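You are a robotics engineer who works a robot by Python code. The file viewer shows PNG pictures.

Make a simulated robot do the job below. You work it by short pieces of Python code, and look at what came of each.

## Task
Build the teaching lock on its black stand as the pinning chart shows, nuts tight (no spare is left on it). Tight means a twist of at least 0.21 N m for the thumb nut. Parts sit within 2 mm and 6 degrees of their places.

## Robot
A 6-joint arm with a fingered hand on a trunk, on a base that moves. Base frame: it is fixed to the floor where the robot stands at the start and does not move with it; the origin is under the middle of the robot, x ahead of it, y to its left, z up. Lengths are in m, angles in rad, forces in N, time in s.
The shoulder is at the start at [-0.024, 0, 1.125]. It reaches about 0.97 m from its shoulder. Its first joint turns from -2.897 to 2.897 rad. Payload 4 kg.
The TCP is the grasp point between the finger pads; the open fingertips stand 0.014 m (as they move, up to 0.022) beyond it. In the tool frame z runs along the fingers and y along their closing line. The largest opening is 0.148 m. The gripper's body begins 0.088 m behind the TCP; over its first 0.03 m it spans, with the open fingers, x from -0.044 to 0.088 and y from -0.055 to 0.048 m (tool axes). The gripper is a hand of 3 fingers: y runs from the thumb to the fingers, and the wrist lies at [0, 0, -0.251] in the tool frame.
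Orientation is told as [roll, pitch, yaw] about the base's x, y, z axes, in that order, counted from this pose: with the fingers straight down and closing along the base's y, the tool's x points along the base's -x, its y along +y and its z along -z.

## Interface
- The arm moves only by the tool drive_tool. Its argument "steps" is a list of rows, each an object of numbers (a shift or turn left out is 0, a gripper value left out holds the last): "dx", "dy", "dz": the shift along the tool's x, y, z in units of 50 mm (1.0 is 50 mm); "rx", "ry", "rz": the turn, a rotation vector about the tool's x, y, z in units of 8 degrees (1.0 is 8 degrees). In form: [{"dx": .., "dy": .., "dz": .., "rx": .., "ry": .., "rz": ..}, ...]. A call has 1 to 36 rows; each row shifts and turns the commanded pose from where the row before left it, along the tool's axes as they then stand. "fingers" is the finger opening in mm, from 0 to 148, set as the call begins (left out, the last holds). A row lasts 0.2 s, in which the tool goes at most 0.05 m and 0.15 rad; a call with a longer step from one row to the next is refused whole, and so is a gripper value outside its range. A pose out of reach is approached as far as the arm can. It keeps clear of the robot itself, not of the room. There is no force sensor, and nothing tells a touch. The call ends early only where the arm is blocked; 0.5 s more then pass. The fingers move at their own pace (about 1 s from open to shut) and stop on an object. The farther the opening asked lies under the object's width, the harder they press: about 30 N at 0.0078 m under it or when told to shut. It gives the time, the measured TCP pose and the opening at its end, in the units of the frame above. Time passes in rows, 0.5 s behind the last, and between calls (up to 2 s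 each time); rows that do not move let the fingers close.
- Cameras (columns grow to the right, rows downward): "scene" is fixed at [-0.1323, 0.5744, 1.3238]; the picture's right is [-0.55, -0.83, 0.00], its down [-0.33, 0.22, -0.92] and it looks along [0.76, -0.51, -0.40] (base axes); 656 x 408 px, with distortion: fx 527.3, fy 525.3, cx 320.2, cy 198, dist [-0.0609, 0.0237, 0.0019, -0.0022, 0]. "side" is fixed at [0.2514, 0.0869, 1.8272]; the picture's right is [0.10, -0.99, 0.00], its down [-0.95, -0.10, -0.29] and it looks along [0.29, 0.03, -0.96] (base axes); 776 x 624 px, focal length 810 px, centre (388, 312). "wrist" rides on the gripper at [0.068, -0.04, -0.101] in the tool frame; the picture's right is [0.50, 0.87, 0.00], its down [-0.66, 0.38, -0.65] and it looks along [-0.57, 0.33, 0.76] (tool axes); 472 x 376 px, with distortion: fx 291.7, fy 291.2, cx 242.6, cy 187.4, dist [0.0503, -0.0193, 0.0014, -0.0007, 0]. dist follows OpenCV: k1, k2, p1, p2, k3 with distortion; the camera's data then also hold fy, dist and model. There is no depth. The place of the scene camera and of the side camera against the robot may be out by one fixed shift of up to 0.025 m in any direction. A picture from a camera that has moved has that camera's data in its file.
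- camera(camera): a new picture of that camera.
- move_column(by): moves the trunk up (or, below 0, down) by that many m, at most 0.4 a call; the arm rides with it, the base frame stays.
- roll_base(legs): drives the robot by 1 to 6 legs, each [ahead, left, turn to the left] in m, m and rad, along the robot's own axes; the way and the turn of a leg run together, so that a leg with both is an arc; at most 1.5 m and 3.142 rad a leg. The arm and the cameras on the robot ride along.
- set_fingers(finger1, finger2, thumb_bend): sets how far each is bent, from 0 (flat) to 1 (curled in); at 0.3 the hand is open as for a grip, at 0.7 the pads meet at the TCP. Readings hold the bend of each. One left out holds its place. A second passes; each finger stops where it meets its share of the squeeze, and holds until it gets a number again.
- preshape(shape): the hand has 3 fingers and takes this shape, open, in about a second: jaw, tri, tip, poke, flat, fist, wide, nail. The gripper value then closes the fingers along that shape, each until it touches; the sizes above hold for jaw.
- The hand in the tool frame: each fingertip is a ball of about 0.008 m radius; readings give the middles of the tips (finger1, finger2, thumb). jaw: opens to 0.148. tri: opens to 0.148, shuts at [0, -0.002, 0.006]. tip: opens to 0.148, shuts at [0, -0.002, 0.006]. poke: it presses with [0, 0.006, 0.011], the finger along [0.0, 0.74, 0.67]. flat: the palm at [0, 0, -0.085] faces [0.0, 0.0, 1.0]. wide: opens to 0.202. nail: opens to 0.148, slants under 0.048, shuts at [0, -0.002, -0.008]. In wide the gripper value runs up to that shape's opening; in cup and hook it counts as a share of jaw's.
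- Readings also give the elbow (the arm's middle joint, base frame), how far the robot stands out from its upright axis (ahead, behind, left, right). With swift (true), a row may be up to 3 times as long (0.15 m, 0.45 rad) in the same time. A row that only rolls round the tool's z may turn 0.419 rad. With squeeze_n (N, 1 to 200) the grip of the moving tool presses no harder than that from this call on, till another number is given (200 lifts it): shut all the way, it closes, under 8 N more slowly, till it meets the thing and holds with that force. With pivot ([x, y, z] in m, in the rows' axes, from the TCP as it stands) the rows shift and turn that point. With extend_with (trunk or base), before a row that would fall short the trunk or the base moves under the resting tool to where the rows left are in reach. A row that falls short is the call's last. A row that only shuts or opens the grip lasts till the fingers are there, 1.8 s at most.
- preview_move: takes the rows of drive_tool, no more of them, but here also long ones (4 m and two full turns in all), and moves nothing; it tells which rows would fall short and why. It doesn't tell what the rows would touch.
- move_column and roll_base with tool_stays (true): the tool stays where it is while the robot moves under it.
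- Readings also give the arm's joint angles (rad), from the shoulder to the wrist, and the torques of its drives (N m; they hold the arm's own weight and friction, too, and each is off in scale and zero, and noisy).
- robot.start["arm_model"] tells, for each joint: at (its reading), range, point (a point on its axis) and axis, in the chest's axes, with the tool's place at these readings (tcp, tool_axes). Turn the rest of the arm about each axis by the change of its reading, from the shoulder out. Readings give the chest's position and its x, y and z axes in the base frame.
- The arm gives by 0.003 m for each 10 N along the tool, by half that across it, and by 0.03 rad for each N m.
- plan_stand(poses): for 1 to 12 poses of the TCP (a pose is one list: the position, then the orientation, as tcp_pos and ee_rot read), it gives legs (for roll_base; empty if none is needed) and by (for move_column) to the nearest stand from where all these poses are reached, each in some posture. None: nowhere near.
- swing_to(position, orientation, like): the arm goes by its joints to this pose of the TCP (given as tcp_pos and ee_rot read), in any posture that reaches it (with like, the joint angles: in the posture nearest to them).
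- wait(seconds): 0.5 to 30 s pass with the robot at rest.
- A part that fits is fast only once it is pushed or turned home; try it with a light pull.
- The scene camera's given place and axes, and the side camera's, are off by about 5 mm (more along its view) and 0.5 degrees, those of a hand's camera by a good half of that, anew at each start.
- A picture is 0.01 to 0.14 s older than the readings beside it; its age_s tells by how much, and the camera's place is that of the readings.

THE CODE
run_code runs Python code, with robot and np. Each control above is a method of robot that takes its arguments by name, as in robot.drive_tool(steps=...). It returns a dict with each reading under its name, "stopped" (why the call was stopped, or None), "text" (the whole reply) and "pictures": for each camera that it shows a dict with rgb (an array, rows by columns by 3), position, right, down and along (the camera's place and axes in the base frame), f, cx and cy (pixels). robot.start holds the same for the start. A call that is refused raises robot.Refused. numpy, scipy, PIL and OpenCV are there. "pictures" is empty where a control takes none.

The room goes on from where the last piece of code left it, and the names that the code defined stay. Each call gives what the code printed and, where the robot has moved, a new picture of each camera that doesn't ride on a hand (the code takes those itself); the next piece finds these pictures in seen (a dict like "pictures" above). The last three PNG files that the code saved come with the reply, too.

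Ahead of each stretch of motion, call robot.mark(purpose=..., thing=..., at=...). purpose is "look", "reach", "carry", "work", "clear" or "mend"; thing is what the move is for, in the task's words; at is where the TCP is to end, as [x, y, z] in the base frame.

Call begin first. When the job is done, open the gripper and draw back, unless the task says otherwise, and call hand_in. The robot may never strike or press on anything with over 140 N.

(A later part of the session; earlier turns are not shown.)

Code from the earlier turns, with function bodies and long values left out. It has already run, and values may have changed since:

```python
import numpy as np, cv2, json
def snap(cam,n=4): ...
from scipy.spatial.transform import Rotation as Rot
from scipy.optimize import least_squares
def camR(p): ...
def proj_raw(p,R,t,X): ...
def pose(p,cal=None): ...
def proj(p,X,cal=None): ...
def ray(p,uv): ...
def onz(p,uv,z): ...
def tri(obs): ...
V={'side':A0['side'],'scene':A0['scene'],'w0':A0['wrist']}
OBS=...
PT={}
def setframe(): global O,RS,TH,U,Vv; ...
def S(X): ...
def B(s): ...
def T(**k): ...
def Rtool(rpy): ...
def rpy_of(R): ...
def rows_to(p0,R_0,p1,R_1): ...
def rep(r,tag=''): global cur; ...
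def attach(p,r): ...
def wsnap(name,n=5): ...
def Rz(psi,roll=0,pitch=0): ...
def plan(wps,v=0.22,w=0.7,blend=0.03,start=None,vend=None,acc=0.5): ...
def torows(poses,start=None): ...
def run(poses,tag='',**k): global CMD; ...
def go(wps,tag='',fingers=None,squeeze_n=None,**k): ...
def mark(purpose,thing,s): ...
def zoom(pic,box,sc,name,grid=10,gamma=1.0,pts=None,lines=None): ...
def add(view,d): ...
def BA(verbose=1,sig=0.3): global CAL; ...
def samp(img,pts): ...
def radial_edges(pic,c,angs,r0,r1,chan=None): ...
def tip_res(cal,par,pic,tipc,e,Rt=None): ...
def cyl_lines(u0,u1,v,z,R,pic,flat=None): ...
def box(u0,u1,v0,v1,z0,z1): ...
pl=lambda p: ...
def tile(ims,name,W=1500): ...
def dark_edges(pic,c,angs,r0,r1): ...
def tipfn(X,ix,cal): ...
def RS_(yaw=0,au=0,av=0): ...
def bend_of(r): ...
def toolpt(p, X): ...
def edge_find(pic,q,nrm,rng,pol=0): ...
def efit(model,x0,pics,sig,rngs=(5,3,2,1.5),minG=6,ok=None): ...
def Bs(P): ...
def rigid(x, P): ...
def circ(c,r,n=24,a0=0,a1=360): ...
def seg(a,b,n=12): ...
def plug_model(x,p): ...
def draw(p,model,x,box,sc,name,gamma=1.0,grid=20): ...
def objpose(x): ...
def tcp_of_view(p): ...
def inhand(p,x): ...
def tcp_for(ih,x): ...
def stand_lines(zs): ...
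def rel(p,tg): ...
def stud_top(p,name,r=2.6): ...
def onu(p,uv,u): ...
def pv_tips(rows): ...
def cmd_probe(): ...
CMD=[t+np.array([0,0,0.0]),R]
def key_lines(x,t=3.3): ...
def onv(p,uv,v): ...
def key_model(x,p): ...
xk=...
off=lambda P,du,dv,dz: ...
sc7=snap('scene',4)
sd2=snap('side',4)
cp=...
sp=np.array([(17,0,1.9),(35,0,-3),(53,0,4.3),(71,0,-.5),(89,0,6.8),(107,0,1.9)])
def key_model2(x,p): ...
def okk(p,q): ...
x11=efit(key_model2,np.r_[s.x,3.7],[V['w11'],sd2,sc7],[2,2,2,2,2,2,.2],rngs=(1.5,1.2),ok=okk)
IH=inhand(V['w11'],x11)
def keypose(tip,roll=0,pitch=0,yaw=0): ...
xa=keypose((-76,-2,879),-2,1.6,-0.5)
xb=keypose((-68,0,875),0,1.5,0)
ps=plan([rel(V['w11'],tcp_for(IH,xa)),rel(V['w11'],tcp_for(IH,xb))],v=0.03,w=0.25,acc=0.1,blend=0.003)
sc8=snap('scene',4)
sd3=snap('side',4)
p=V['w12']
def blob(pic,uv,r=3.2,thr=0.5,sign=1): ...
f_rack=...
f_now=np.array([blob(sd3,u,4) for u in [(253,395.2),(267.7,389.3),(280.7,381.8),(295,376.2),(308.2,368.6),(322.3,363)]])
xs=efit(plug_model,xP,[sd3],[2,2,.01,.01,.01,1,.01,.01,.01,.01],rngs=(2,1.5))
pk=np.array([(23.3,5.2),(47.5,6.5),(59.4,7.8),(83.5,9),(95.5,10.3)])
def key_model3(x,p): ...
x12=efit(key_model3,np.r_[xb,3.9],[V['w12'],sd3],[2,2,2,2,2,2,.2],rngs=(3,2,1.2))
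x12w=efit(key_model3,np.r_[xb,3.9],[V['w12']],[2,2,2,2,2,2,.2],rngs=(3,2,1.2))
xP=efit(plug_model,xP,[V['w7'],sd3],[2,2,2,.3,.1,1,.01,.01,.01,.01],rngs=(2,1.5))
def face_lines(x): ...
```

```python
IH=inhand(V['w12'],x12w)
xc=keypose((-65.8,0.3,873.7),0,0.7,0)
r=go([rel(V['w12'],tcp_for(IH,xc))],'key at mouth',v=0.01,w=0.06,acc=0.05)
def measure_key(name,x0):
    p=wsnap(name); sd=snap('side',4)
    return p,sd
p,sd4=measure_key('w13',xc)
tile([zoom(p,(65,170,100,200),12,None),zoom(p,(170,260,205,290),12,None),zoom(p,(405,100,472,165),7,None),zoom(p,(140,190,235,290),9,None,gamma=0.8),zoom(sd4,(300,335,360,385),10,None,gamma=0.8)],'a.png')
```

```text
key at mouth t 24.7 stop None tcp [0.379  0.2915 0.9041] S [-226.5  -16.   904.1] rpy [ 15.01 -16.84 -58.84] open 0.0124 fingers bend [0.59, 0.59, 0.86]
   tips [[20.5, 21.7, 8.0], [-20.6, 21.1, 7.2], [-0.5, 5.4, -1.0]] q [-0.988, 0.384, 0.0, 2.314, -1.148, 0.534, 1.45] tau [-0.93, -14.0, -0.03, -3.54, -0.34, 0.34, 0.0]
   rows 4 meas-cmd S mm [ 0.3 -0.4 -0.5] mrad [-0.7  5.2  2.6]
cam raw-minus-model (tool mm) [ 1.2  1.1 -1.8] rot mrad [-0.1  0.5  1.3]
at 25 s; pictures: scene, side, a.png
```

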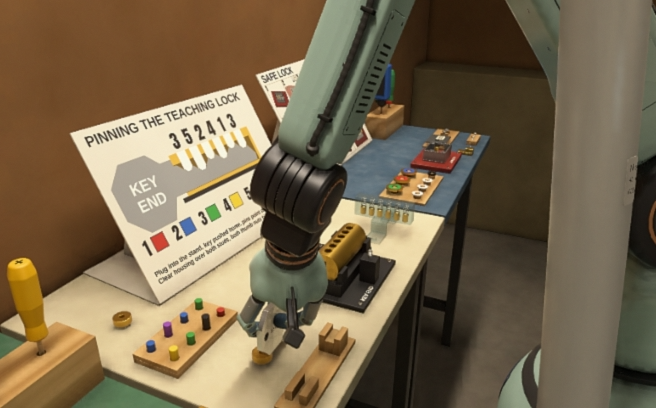

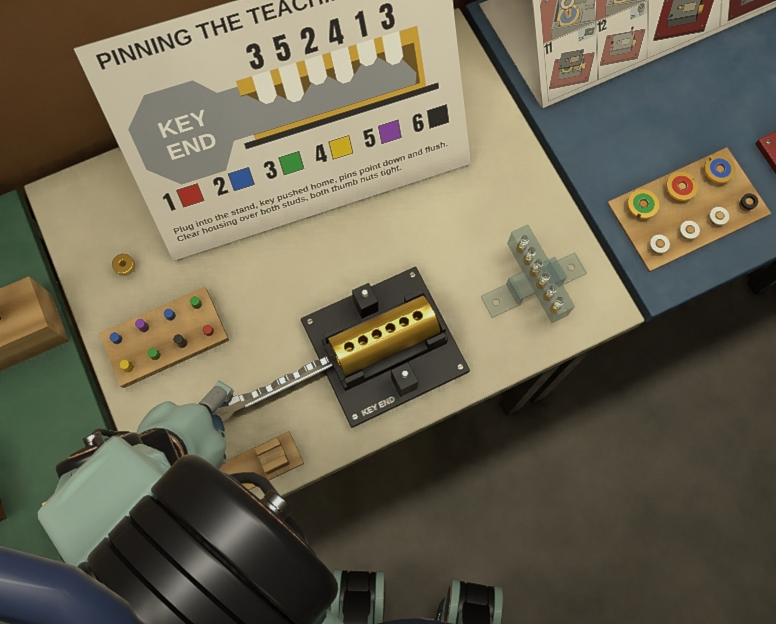

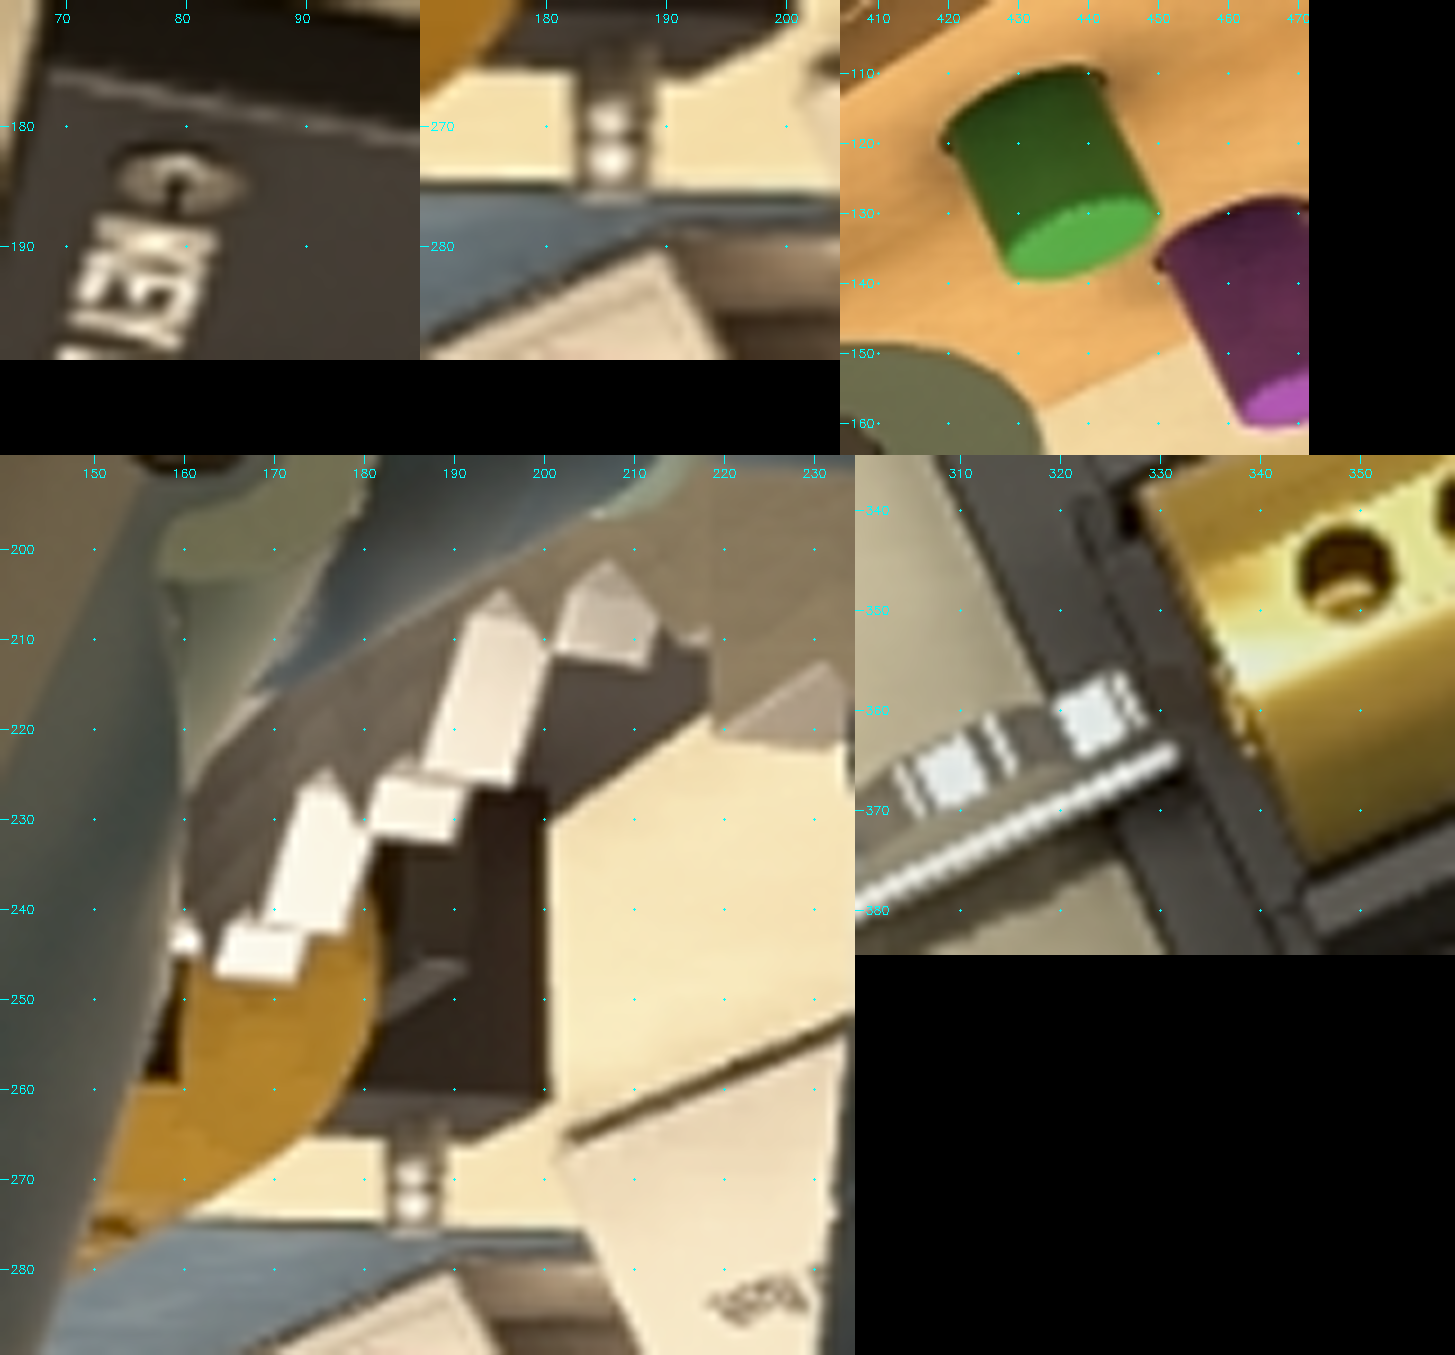

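```python
add('w13',dict(sNL=(79.3,184.9),studF=(185.3,276.0),greenB=(439.0,133.6)))
BA(0); print(tcp_of_view(p)[0]-p['tcp'])
x13=efit(key_model3,np.r_[xc,3.9],[V['w13']],[2,2,2,2,2,2,.2],rngs=(3,2,1.2))
print('tip',np.round(S(rigid(x13,[(119.5,0,-17),(114.7,0,-17),(119.5,0,0)])),2))
print('keyway corner',onu(p,[(159.5,259.0),(160.2,248)],-63.4))
f_now=np.array([blob(sd4,u,4) for u in proj(sd4,rigid(x13,sp))])
print('side flats',np.round([S(onz(sd4,u,S(rigid(x13,[q]))[0,2]/1000)) for u,q in zip(f_now,sp)],1))
print('model',np.round(S(rigid(x13,sp)),1))
print(np.round(inhand(V['w13'],x13)[0]*1000,2),np.round(IH[0]*1000,2),np.degrees(Rot.from_matrix(IH[1].T@inhand(V['w13'],x13)[1]).as_rotvec()))
```

```text
frame [0.5111 0.1067 0.    ] [31.5206 31.5328]
[-0.0003  0.0003 -0.0004]
efit [-185.52    0.65  891.99   -0.09    0.96    0.72    3.96] n 202 med 0.18 sd [0.1  0.08 0.08 0.1  0.05 0.05 0.04]
tip [[-66.33   2.11 872.99]
 [-71.13   2.05 873.07]
 [-66.05   2.14 889.98]]
keyway corner [[-63.4      4.4354 903.2237]
 [-63.4      4.4577 893.3727]]
side flats [[-169.9    0.3  893.6]
 [-152.     0.8  888.4]
 [-133.9    1.1  895.4]
 [-116.2    1.4  890.3]
 [ -98.1    1.6  897.3]
 [ -79.9    1.9  892.1]]
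model [[-168.5    0.9  893.6]
 [-150.6    1.1  888.4]
 [-132.5    1.3  895.4]
 [-114.5    1.5  890.3]
 [ -96.4    1.8  897.3]
 [ -78.5    2.   892.1]]
[-36.17  10.45  26.74] [-36.27  10.06  26.56] [-0.2186  0.2088  0.3349]
at 25 s; pictures: none, as the robot has not moved
```

```python
P0_=(CMD[0].copy(),CMD[1].copy())
r=run([off(P0_,0.2,-1.0,0.5),off(P0_,0.4,-1.95,0.6)],'key shift')
p,sd5=measure_key('w14',None)
def track(pa,pb,uv,half=7):
    a=cv2.cvtColor(pa['rgb'],cv2.COLOR_RGB2GRAY); b=cv2.cvtColor(pb['rgb'],cv2.COLOR_RGB2GRAY)
    q,st,err=cv2.calcOpticalFlowPyrLK(a,b,np.float32(uv).reshape(-1,1,2),None,winSize=(2*half+1,2*half+1),maxLevel=2,criteria=(3,50,0.001))
    return q.reshape(-1,2).astype(float)
def carry_obs(va,vb,names):
    q=track(V[va],V[vb],[OBS[n][va] for n in names]); add(vb,{n:tuple(u) for n,u in zip(names,q)}); return q
print(carry_obs('w13','w14',['sNL','studF','greenB']))
BA(0)
x14=efit(key_model3,np.r_[x13[:6]+[0.4,-2,0.6,0,0,0],3.9],[p],[2,2,2,2,2,2,.2],rngs=(3,2,1.2))
print('tip',np.round(S(rigid(x14,[(119.5,0,-17),(114.7,0,-17),(119.5,0,0)])),2))
f_now=np.array([blob(sd5,u,4) for u in proj(sd5,rigid(x14,sp))])
print('side flats',np.round([S(onz(sd5,u,S(rigid(x14,[q]))[0,2]/1000)) for u,q in zip(f_now,sp)],1))
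tile([zoom(p,(140,190,235,290),9,None,gamma=0.8),zoom(sd5,(300,335,360,385),10,None,gamma=0.8)],'a.png')
```

```text
key shift t 25.5 stop None tcp [0.3782 0.2924 0.9047] S [-227.7  -16.2  904.7] rpy [ 15.01 -16.84 -58.84] open 0.0123 fingers bend [0.59, 0.59, 0.85]
   tips [[20.2, 22.7, 7.0], [-20.6, 21.1, 7.2], [0.5, 5.7, -1.1]] q [-0.99, 0.379, 0.0, 2.321, -1.148, 0.534, 1.454] tau [-1.28, -13.42, 0.16, -4.05, -0.3, 0.3, -0.02]
   rows 2 meas-cmd S mm [-1.3  1.4 -0.5] mrad [-0.7  5.2  2.6]
cam raw-minus-model (tool mm) [-1.6 -1.6 -0.3] rot mrad [-1.4 -0.1 -0.2]
[[ 82.7577 184.1283]
 [187.197  275.3034]
 [440.5623 133.0735]]
frame [0.5112 0.1068 0.    ] [31.4739 31.4916]
efit [-185.58   -1.02  892.97   -0.34    0.92    0.58    3.97] n 200 med 0.18 sd [0.1  0.09 0.08 0.1  0.05 0.06 0.04]
tip [[-66.37   0.08 874.05]
 [-71.17   0.04 874.12]
 [-66.1    0.19 891.04]]
side flats [[-169.7   -1.9  894.6]
 [-151.7   -1.5  889.4]
 [-133.8   -1.4  896.4]
 [-115.9   -1.   891.3]
 [ -97.9   -0.7  898.3]
 [ -79.8   -0.4  893.1]]
at 25 s; pictures: scene, side, a.png
```

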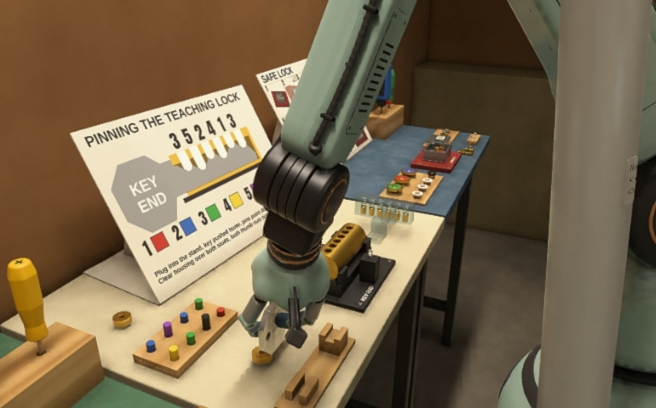

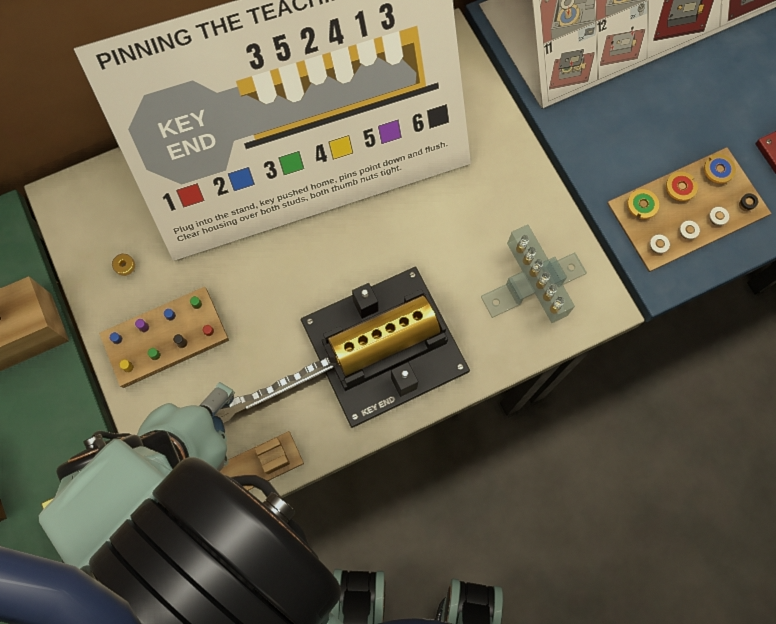

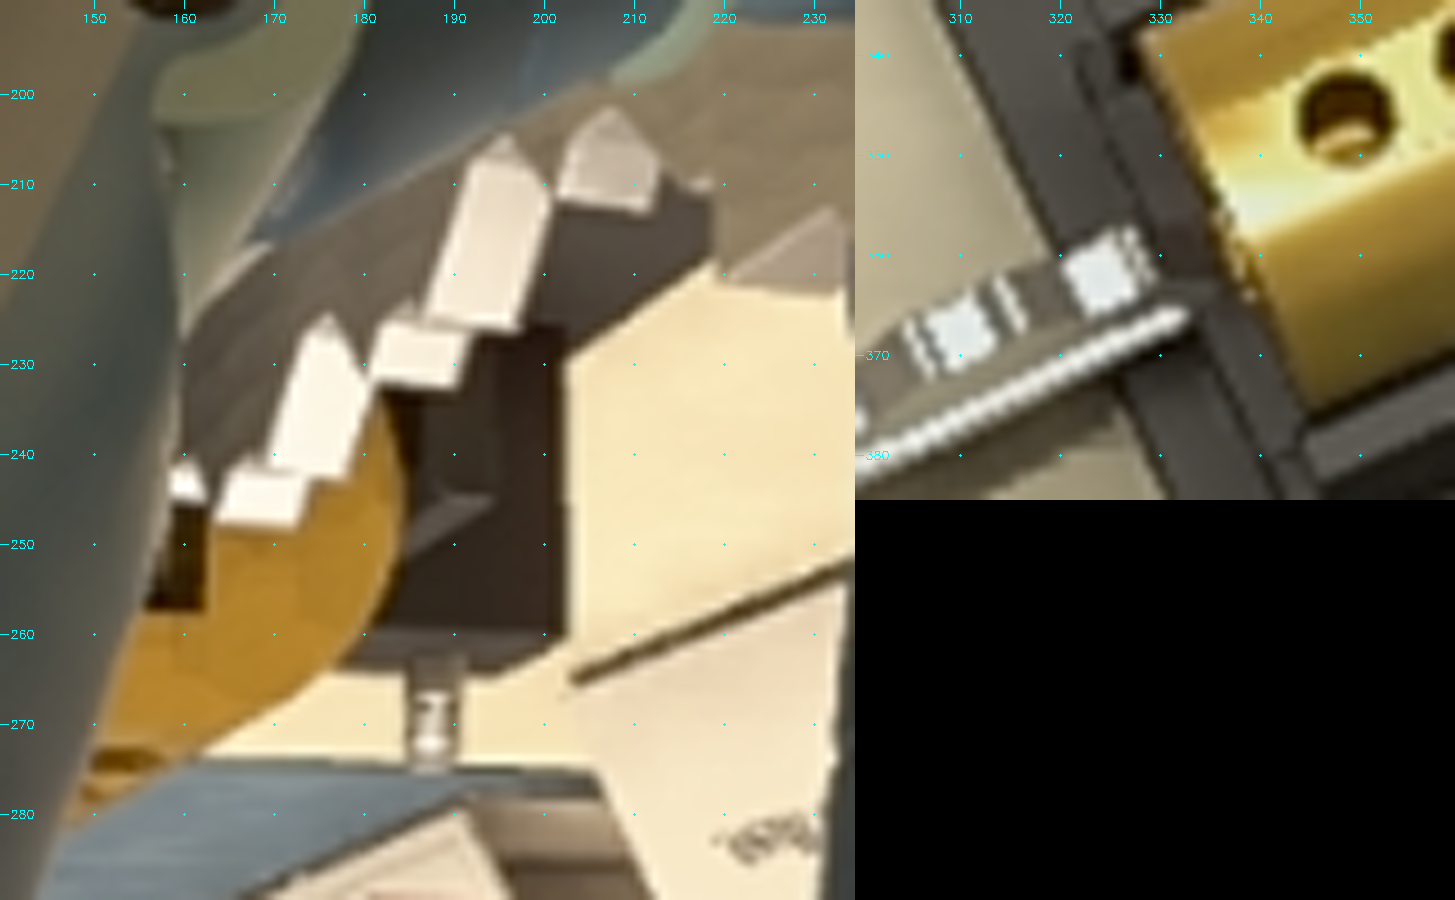

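```python
P0_=(CMD[0].copy(),CMD[1].copy())
mark('work','key',S(off(P0_,122,1,-2)[0]))
r=run([off(P0_,1.5,0,-0.1),off(P0_,3.5,0,-0.3),off(P0_,6,0,-0.4),off(P0_,8.5,0,-0.45),off(P0_,11.5,0.03,-0.5),off(P0_,14,0.05,-0.55)],'key in 14')
def key_look(name,prev,xguess,names=('sNL','studF','greenB'),show=True):
    p,sd=measure_key(name,None)
    uv=proj(p,np.array([PT[n] for n in names])); a=cv2.cvtColor(V[prev]['rgb'],cv2.COLOR_RGB2GRAY); b=cv2.cvtColor(p['rgb'],cv2.COLOR_RGB2GRAY)
    q,st,err=cv2.calcOpticalFlowPyrLK(a,b,np.float32([OBS[n][prev] for n in names]).reshape(-1,1,2),np.float32(uv).reshape(-1,1,2),winSize=(13,13),maxLevel=1,criteria=(3,50,0.001),flags=cv2.OPTFLOW_USE_INITIAL_FLOW)
    q=q.reshape(-1,2); print('track-pred',np.round(q-uv,1).tolist(),err.ravel())
    add(name,{n:tuple(map(float,u)) for n,u,w,s_ in zip(names,q,uv,st.ravel()) if s_ and np.abs(u-w).max()<4 and 5<w[0]<466})
    BA(0)
    t,R=tcp_of_view(p); po=t+R@IH[0]; Ro=R@IH[1]
    x0=np.r_[S(po),Rot.from_matrix(RS.T@Ro).as_euler('xyz',degrees=True),3.95]
    x=efit(key_model3,x0,[p],[2,2,2,2,2,2,.05],rngs=(4,3,2,1.2))
    ih=inhand(p,x); print('slip mm',np.round((ih[0]-IH[0])*1000,2),'deg',np.round(np.degrees(Rot.from_matrix(ih[1]@IH[1].T).as_rotvec()),2))
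    print('tip',np.round(S(rigid(x,[(119.5,0,-17),(0,0,-17)])),2))
    if show: tile([zoom(p,(130,50,350,300),3,None,gamma=0.8,grid=20,lines=[S(l) for l in key_model3(x,p)]),zoom(sd,(270,300,400,410),6,None,gamma=0.8)],'a.png')
    return x,p,sd
IH=inhand(V['w14'],x14)
x15,p,sd=key_look('w15','w14',None)
```

```text
key in 14 t 27.3 stop None tcp [0.383  0.2824 0.9062] S [-216.7  -17.6  906.2] rpy [ 14.95 -16.96 -58.73] open 0.0146 fingers bend [0.57, 0.6, 0.86]
   tips [[22.6, 23.8, 6.1], [-17.2, 21.9, 5.6], [0.2, 7.0, -1.9]] q [-0.96, 0.367, 0.0, 2.335, -1.169, 0.522, 1.445] tau [3.46, -13.39, -0.15, -1.54, -0.18, 3.09, 0.05]
   rows 6 meas-cmd S mm [-4.3  0.2  1.5] mrad [-1.6  3.2  4.4]
cam raw-minus-model (tool mm) [-0.2 -2.1 -0.6] rot mrad [-1.4 -0.3  0. ]
track-pred [[0.5, 1.2], [0.1, 2.6], [0.8, 1.2]] [ 8.8835 13.8793  4.358 ]
frame [0.5111 0.1069 0.    ] [31.4557 31.4799]
efit [-173.54   -0.23  894.32    0.43    1.24    1.45    3.92] n 123 med 0.43 sd [0.28 0.21 0.18 0.2  0.1  0.12 0.05]
slip mm [-1.69  0.66  0.2 ] deg [-0.98  0.45 -0.25]
tip [[ -54.48    2.91  874.75]
 [-173.91   -0.11  877.33]]
at 27 s; pictures: scene, side, a.png
```

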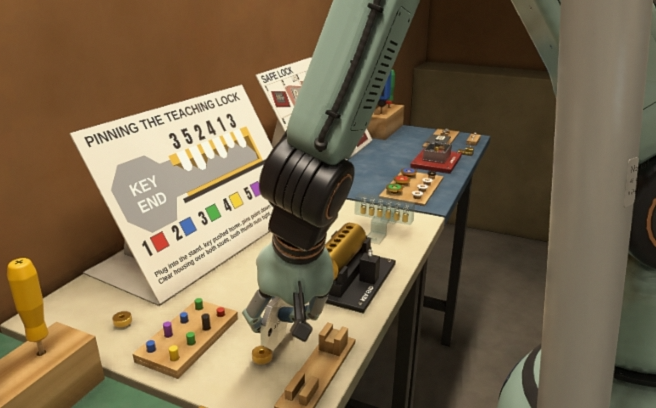

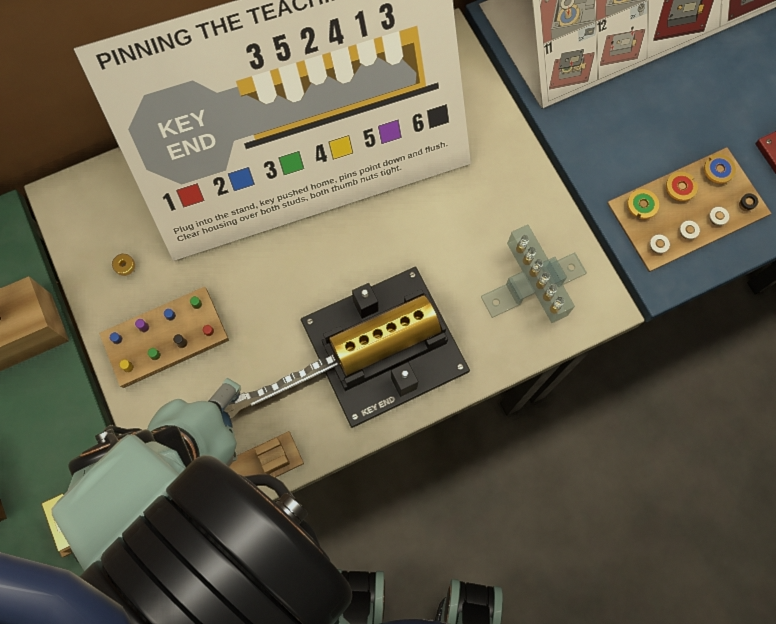

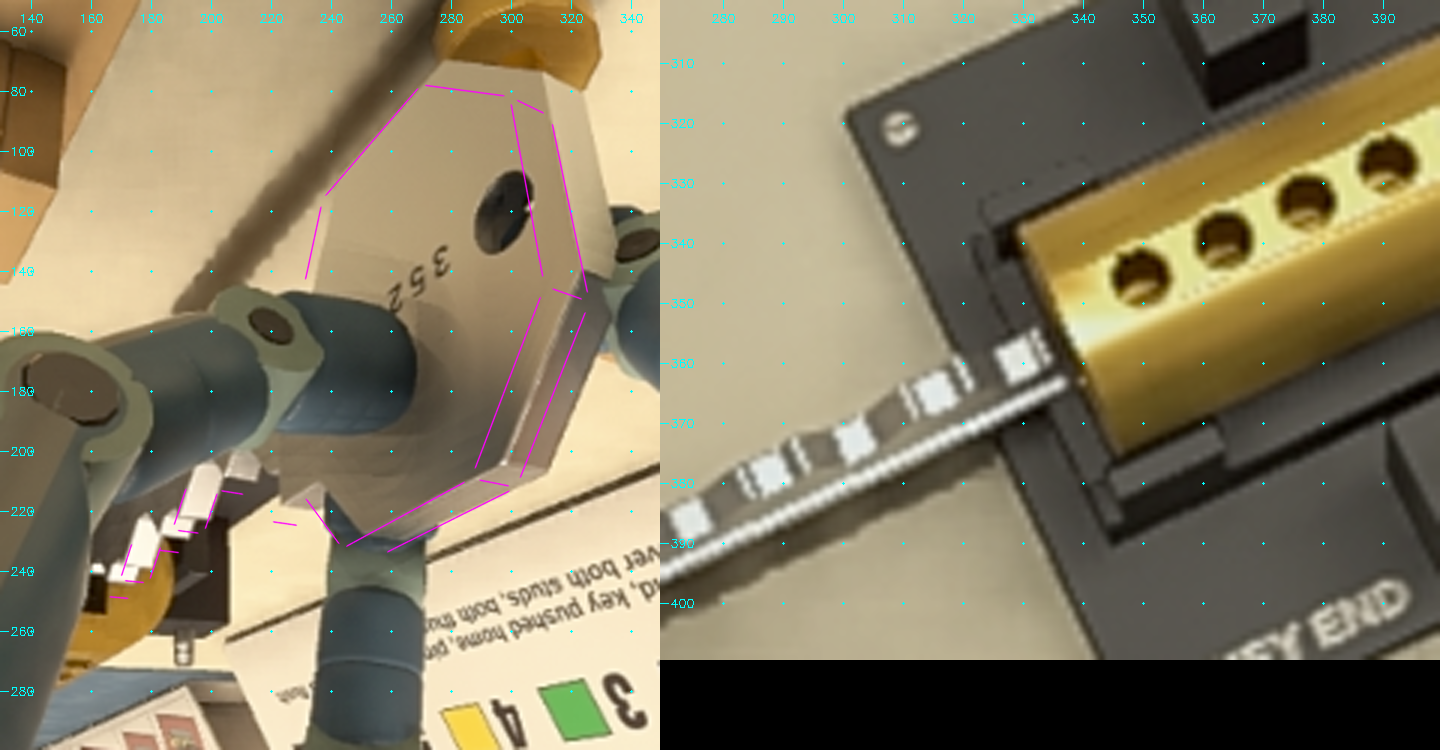

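```python
cu=np.array([(275.5,69),(311.5,72.3),(324.5,79.5),(323.5,139),(297.3,204),(312,206.5),(249,228.5),(238,112),(222,217.5),(235,219),(235.5,209.5)])
s=least_squares(lambda y:(proj(p,rigid(y,cp))-cu).ravel(),x15[:6],loss='soft_l1'); print(s.x)
x15=efit(key_model3,np.r_[s.x,3.95],[p],[2,2,2,2,2,2,.05],rngs=(3,2,1.2))
print('tip',np.round(S(rigid(x15,[(119.5,0,-17),(114.7,0,-17),(0,0,-17)])),2))
xs2=efit(plug_model,xs+[1,0,0,0,0,0,0,0,0,0],[sd],[2,2,.01,.01,.01,1,.01,.01,.01,.01],rngs=(2,1.5))
f_now=np.array([blob(sd,u,4) for u in proj(sd,rigid(x15,sp))])
print('side flats',np.round([S(onz(sd,u,S(rigid(x15,[q]))[0,2]/1000)) for u,q in zip(f_now,sp)],1))
tile([zoom(p,(145,200,225,285),9,None,gamma=0.8,lines=[S(l) for l in key_model3(x15,p)]),zoom(sd,(318,345,352,378),20,None,gamma=0.7,grid=5),zoom(V['side'],(298,418,332,451),20,None,gamma=0.7,grid=5),zoom(sd2,(303,355,337,388),20,None,gamma=0.7,grid=5)],'a.png')
```

```text
[-178.6982   -1.3747  893.1529   -1.1358    2.0021   -0.1919]
efit [-178.63   -0.13  893.17   -0.17    2.05    0.49    3.99] n 204 med 0.2 sd [0.09 0.09 0.08 0.1  0.05 0.06 0.04]
tip [[ -59.82    0.83  871.9 ]
 [ -64.62    0.79  872.07]
 [-179.24   -0.19  876.18]]
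efit [  1.04  -0.35 889.87  -0.19   0.21  -0.13  24.86  23.31   5.95  62.46] n 226 med 0.17 sd [0.07 0.06 0.01 0.01 0.01 0.11 0.01 0.01 0.01 0.01]
side flats [[-162.6   -0.9  894.5]
 [-144.9   -0.5  888.9]
 [-126.7   -0.4  895.6]
 [-109.    -0.   890.1]
 [ -90.7    0.   896.8]
 [ -72.9    0.4  891.2]]
at 27 s; pictures: a.png
```

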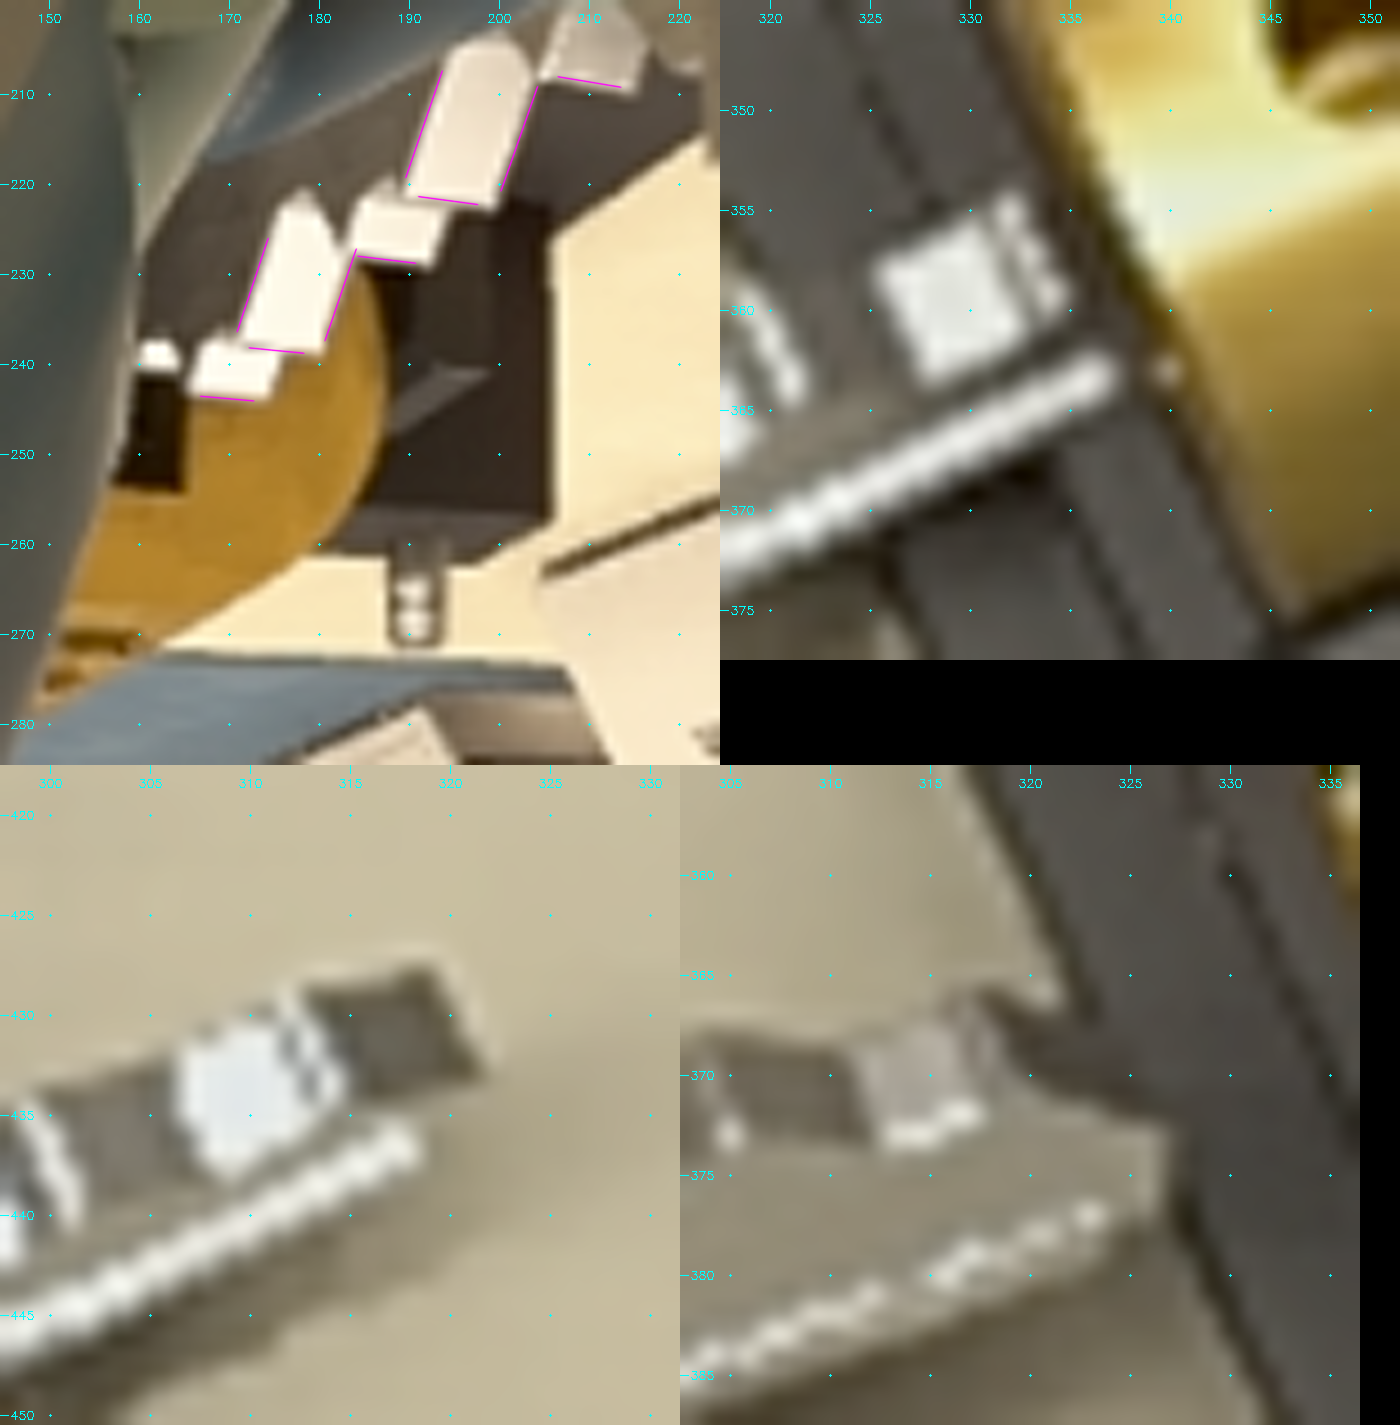

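```python
f6=S(onz(V['side'],f_rack[5],0.8843))
print('tip rack',S(onz(V['side'],[(319.3,427.5),(322,433.3)],0.8732))-f6+[107,0,0])
print('rib end rack',S(onz(V['side'],[(318.8,436.8)],0.8695))-f6+[107,0,0])
Rk_=Rot.from_euler('xyz',x11[3:6],degrees=True).as_matrix()
def onkey(p,uv,x,y):
    R_=Rot.from_euler('xyz',x[3:6],degrees=True).as_matrix(); t,d=ray(p,uv); t=(S(t)-x[:3])@R_; d=d@RS@R_
    return np.round(t+d*((y-t[1])/d[:,1])[:,None],1)
print('sd2',onkey(sd2,[(314.6,372.8),(319,368.5+2.5),(327,372.8),(326,377)],x11,-3.8))
print('sc7',onkey(sc7,[(322,271),(325.8,277),(325.6,282)],x11,-3.8))
print('plug face now',S(onz(sd,[(331,344.5),(345.3,375.5)],0.890)),S(onz(sd,[(336.6,355)],0.9135)))
print('plug face before',S(onz(sd5,[(327.7,338),(344.8,375.6)],0.890)))
print('rib end now',S(onz(sd,[(337.4,363)],0.8765)))
print('keyway corner',onu(p,[(165.0,254.0),(165.3,245)],-62.1))
tile([zoom(sc7,(308,262,334,290),24,None,gamma=0.7,grid=5),zoom(V['scene'],(336,295,362,323),24,None,gamma=0.7,grid=5),zoom(V['w1'],(358,15,388,42),24,None,gamma=0.9,grid=5),zoom(V['w0'],(312,98,338,122),24,None,gamma=0.9,grid=5)],'a.png')
zoom(V['w8'],(160,268,220,305),24,'b.png',gamma=0.55,grid=5,lines=[box(-70,-63.7,-25,25,869,872)[1],box(-70,70,-33,33,860,869)[1]]+face_lines(xP+[-1,0.3,0,0,0,0,0,0,0,0])[:1])
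```

```text
tip rack [[120.3691   3.9744 -11.1   ]
 [120.4178  -3.7253 -11.1   ]]
rib end rack [115.2537  -5.258  -14.8   ]
sd2 [[104.9  -3.8   2.6]
 [110.5  -3.8   3. ]
 [119.1  -3.8  -8.4]
 [116.6  -3.8 -17.7]]
sc7 [[113.1  -3.8   3.4]
 [119.7  -3.8 -10.1]
 [116.2  -3.8 -17. ]]
plug face now [[-63.1719  16.8362 890.    ]
 [-63.6669 -25.3838 890.    ]] [-63.8667  -3.866  913.5   ]
plug face before [[-63.3961  25.9699 890.    ]
 [-64.2567 -25.2365 890.    ]]
rib end now [-65.0504  -4.1136 876.5   ]
keyway corner [[-62.1      4.4481 902.9181]
 [-62.1      4.2689 894.9753]]
at 27 s; pictures: a.png, b.png
```

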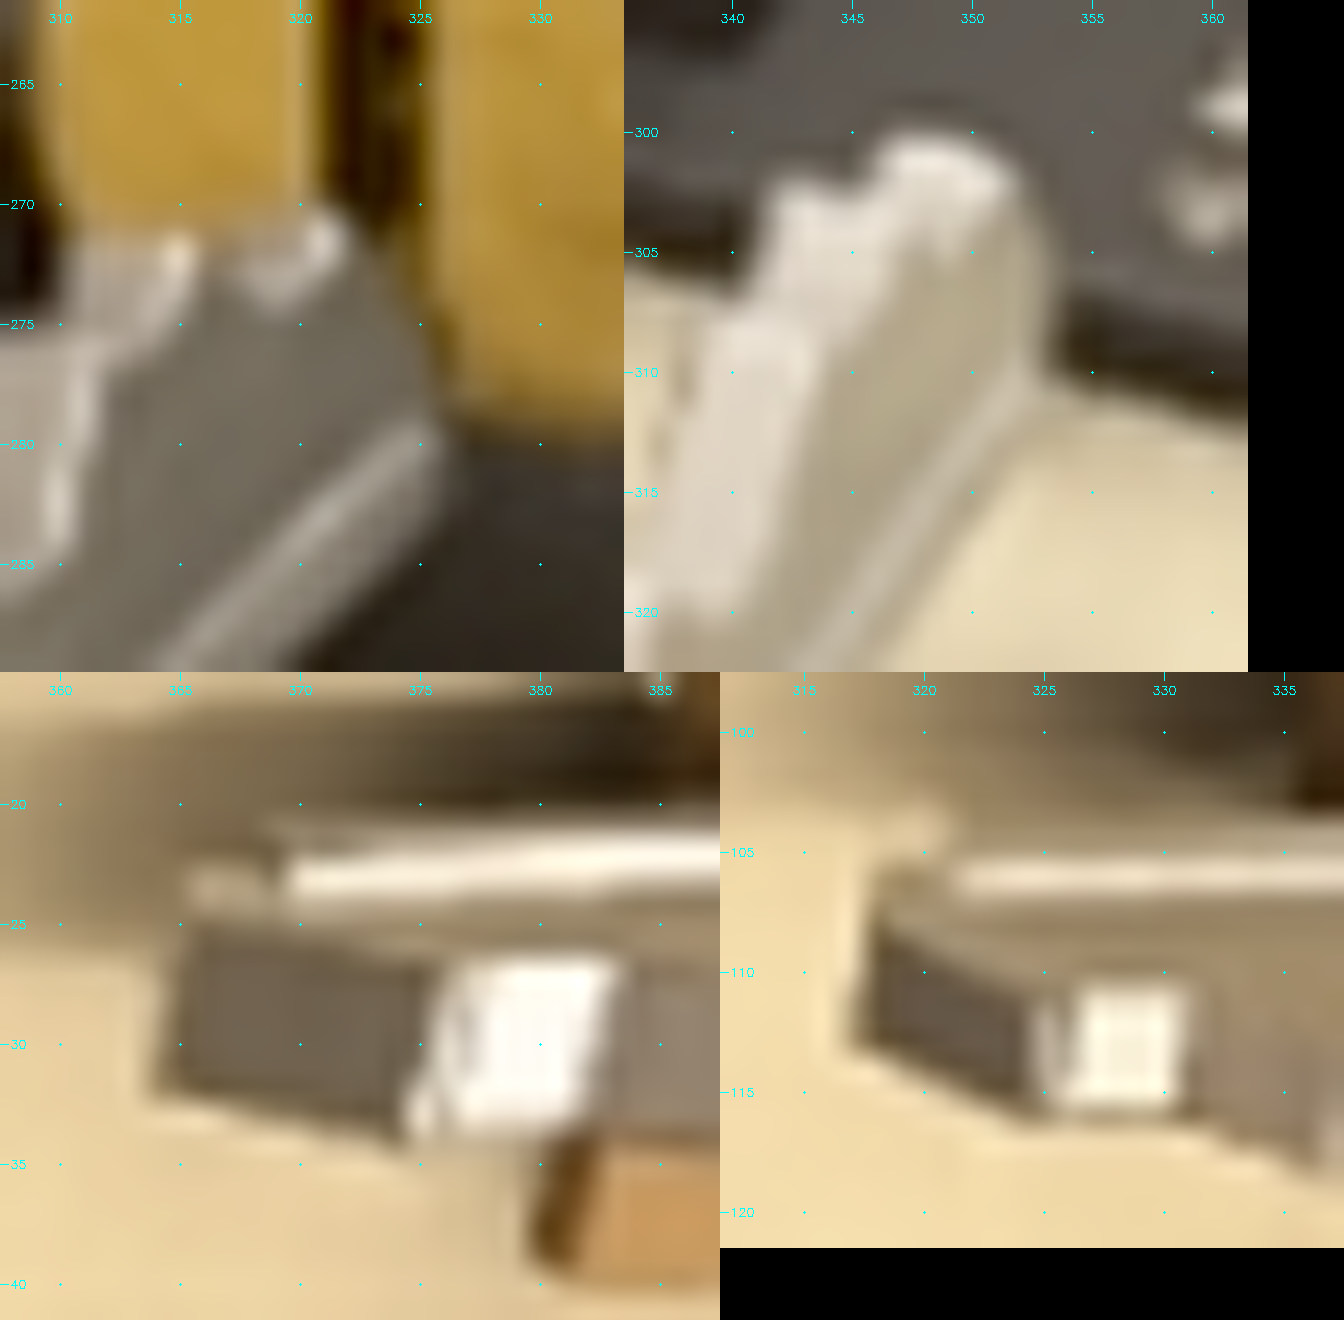

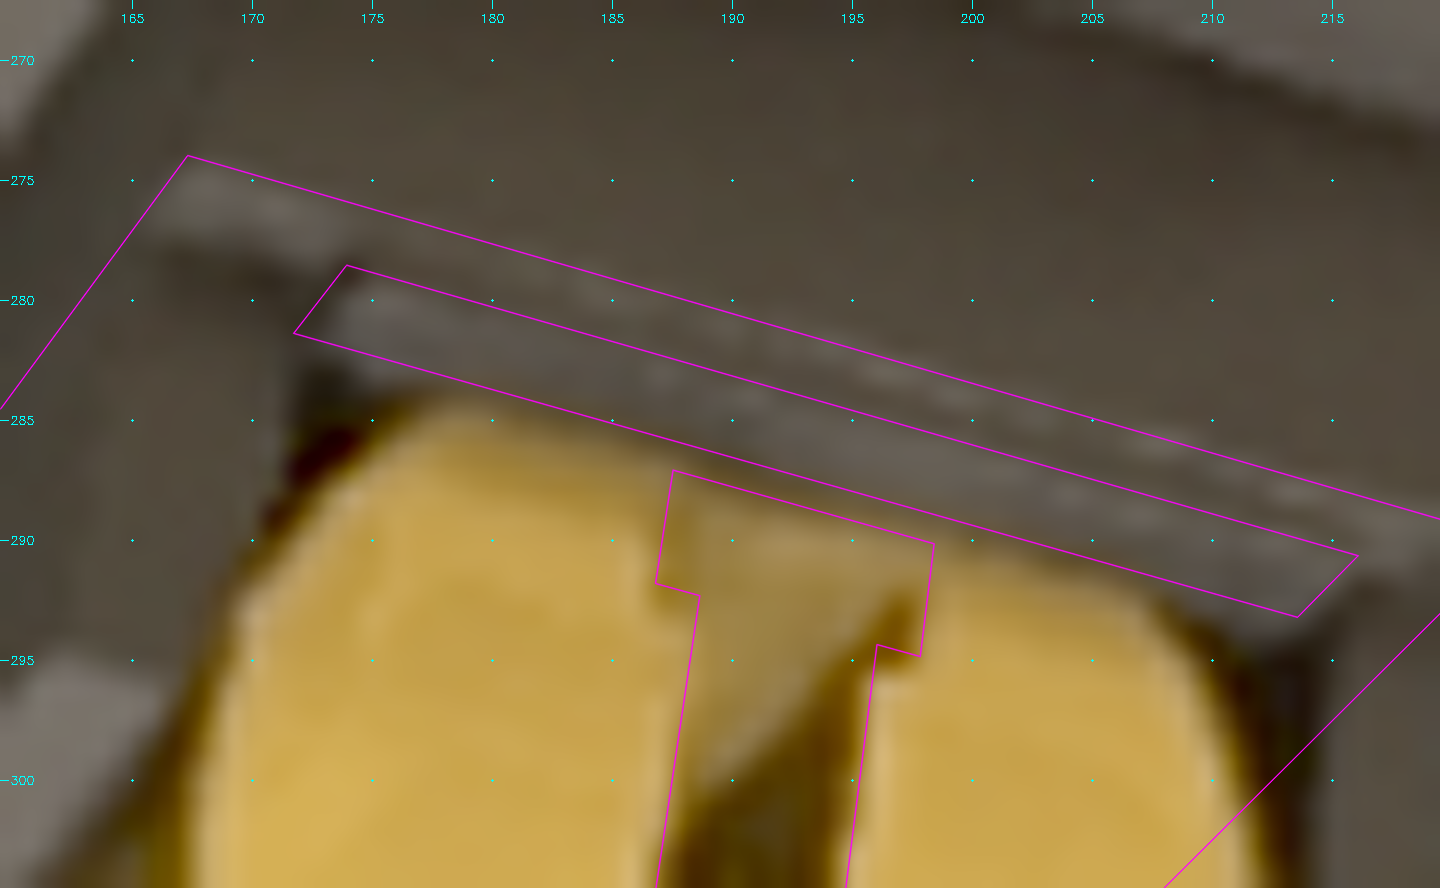

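```python
P0_=(CMD[0].copy(),CMD[1].copy())
mark('mend','key',S(off(P0_,-7,0,1)[0]))
r=run([off(P0_,-3.5,0,0.1),off(P0_,-7,-0.2,1.0)],'ease')
def key_look(name,prev,xg,names=('sNL','studF','greenB'),show=True,rngs=(7,5,3,2,1.2)):
    p,sd=measure_key(name,None)
    uv=proj(p,np.array([PT[n] for n in names])); a=cv2.cvtColor(V[prev]['rgb'],cv2.COLOR_RGB2GRAY); b=cv2.cvtColor(p['rgb'],cv2.COLOR_RGB2GRAY)
    if len(names):
        q,st,err=cv2.calcOpticalFlowPyrLK(a,b,np.float32([OBS[n][prev] for n in names]).reshape(-1,1,2),np.float32(uv).reshape(-1,1,2),winSize=(13,13),maxLevel=1,criteria=(3,50,0.001),flags=cv2.OPTFLOW_USE_INITIAL_FLOW)
        q=q.reshape(-1,2); print('track-pred',np.round(q-uv,1).tolist(),err.ravel())
        add(name,{n:tuple(map(float,u)) for n,u,w,s_ in zip(names,q,uv,st.ravel()) if s_ and np.abs(u-w).max()<4 and 5<w[0]<466})
        BA(0)
    # follow the bow's corners from the last picture for a first guess
    c0=proj(V[prev],rigid(xg,cp)); c1=track(V[prev],p,c0,9)
    s=least_squares(lambda y:np.r_[(proj(p,rigid(y,cp))-c1).ravel()],xg[:6],loss='soft_l1')
    x=efit(key_model3,np.r_[s.x,3.95],[p],[2,2,2,2,2,2,.05],rngs=(4,3,2,1.2))
    ih=inhand(p,x); print('slip mm',np.round((ih[0]-IH[0])*1000,2),'deg',np.round(np.degrees(Rot.from_matrix(ih[1]@IH[1].T).as_rotvec()),2))
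    print('tip',np.round(S(rigid(x,[(119.5,0,-17),(0,0,-17)])),2))
    if show: tile([zoom(p,(130,50,350,300),3,None,gamma=0.8,grid=20,lines=[S(l) for l in key_model3(x,p)]),zoom(sd,(270,300,400,410),6,None,gamma=0.8)],'a.png')
    return x,p,sd
x16,p,sd=key_look('w16','w15',x15)
```

```text
ease t 28.0 stop None tcp [0.3814 0.2838 0.9057] S [-218.6  -18.3  905.7] rpy [ 14.9  -17.3  -59.07] open 0.0143 fingers bend [0.57, 0.6, 0.86]
   tips [[22.6, 23.8, 6.1], [-17.2, 21.9, 5.6], [0.2, 7.0, -1.9]] q [-0.974, 0.374, 0.0, 2.327, -1.152, 0.536, 1.445] tau [-1.68, -14.42, 0.04, -3.56, -0.36, 0.28, 0.05]
   rows 2 meas-cmd S mm [ 0.7 -0.3  0. ] mrad [-2.6 -2.8 -1.9]
cam raw-minus-model (tool mm) [ 0.2 -1.2 -0.8] rot mrad [ 0.7 -1.3 -0. ]
track-pred [[0.1, 1.0], [-0.1, 1.7], [0.3, 1.0]] [ 5.206  10.6002  4.4321]
frame [0.5111 0.1068 0.    ] [31.4471 31.4751]
efit [-180.25   -0.47  892.71    0.81    1.76    0.76    3.97] n 201 med 0.18 sd [0.09 0.08 0.08 0.1  0.05 0.06 0.03]
slip mm [3.31 1.04 0.33] deg [-1.27  1.2   0.43]
tip [[ -61.34    1.35  872.05]
 [-180.78   -0.23  875.72]]
at 28 s; pictures: scene, side, a.png
```

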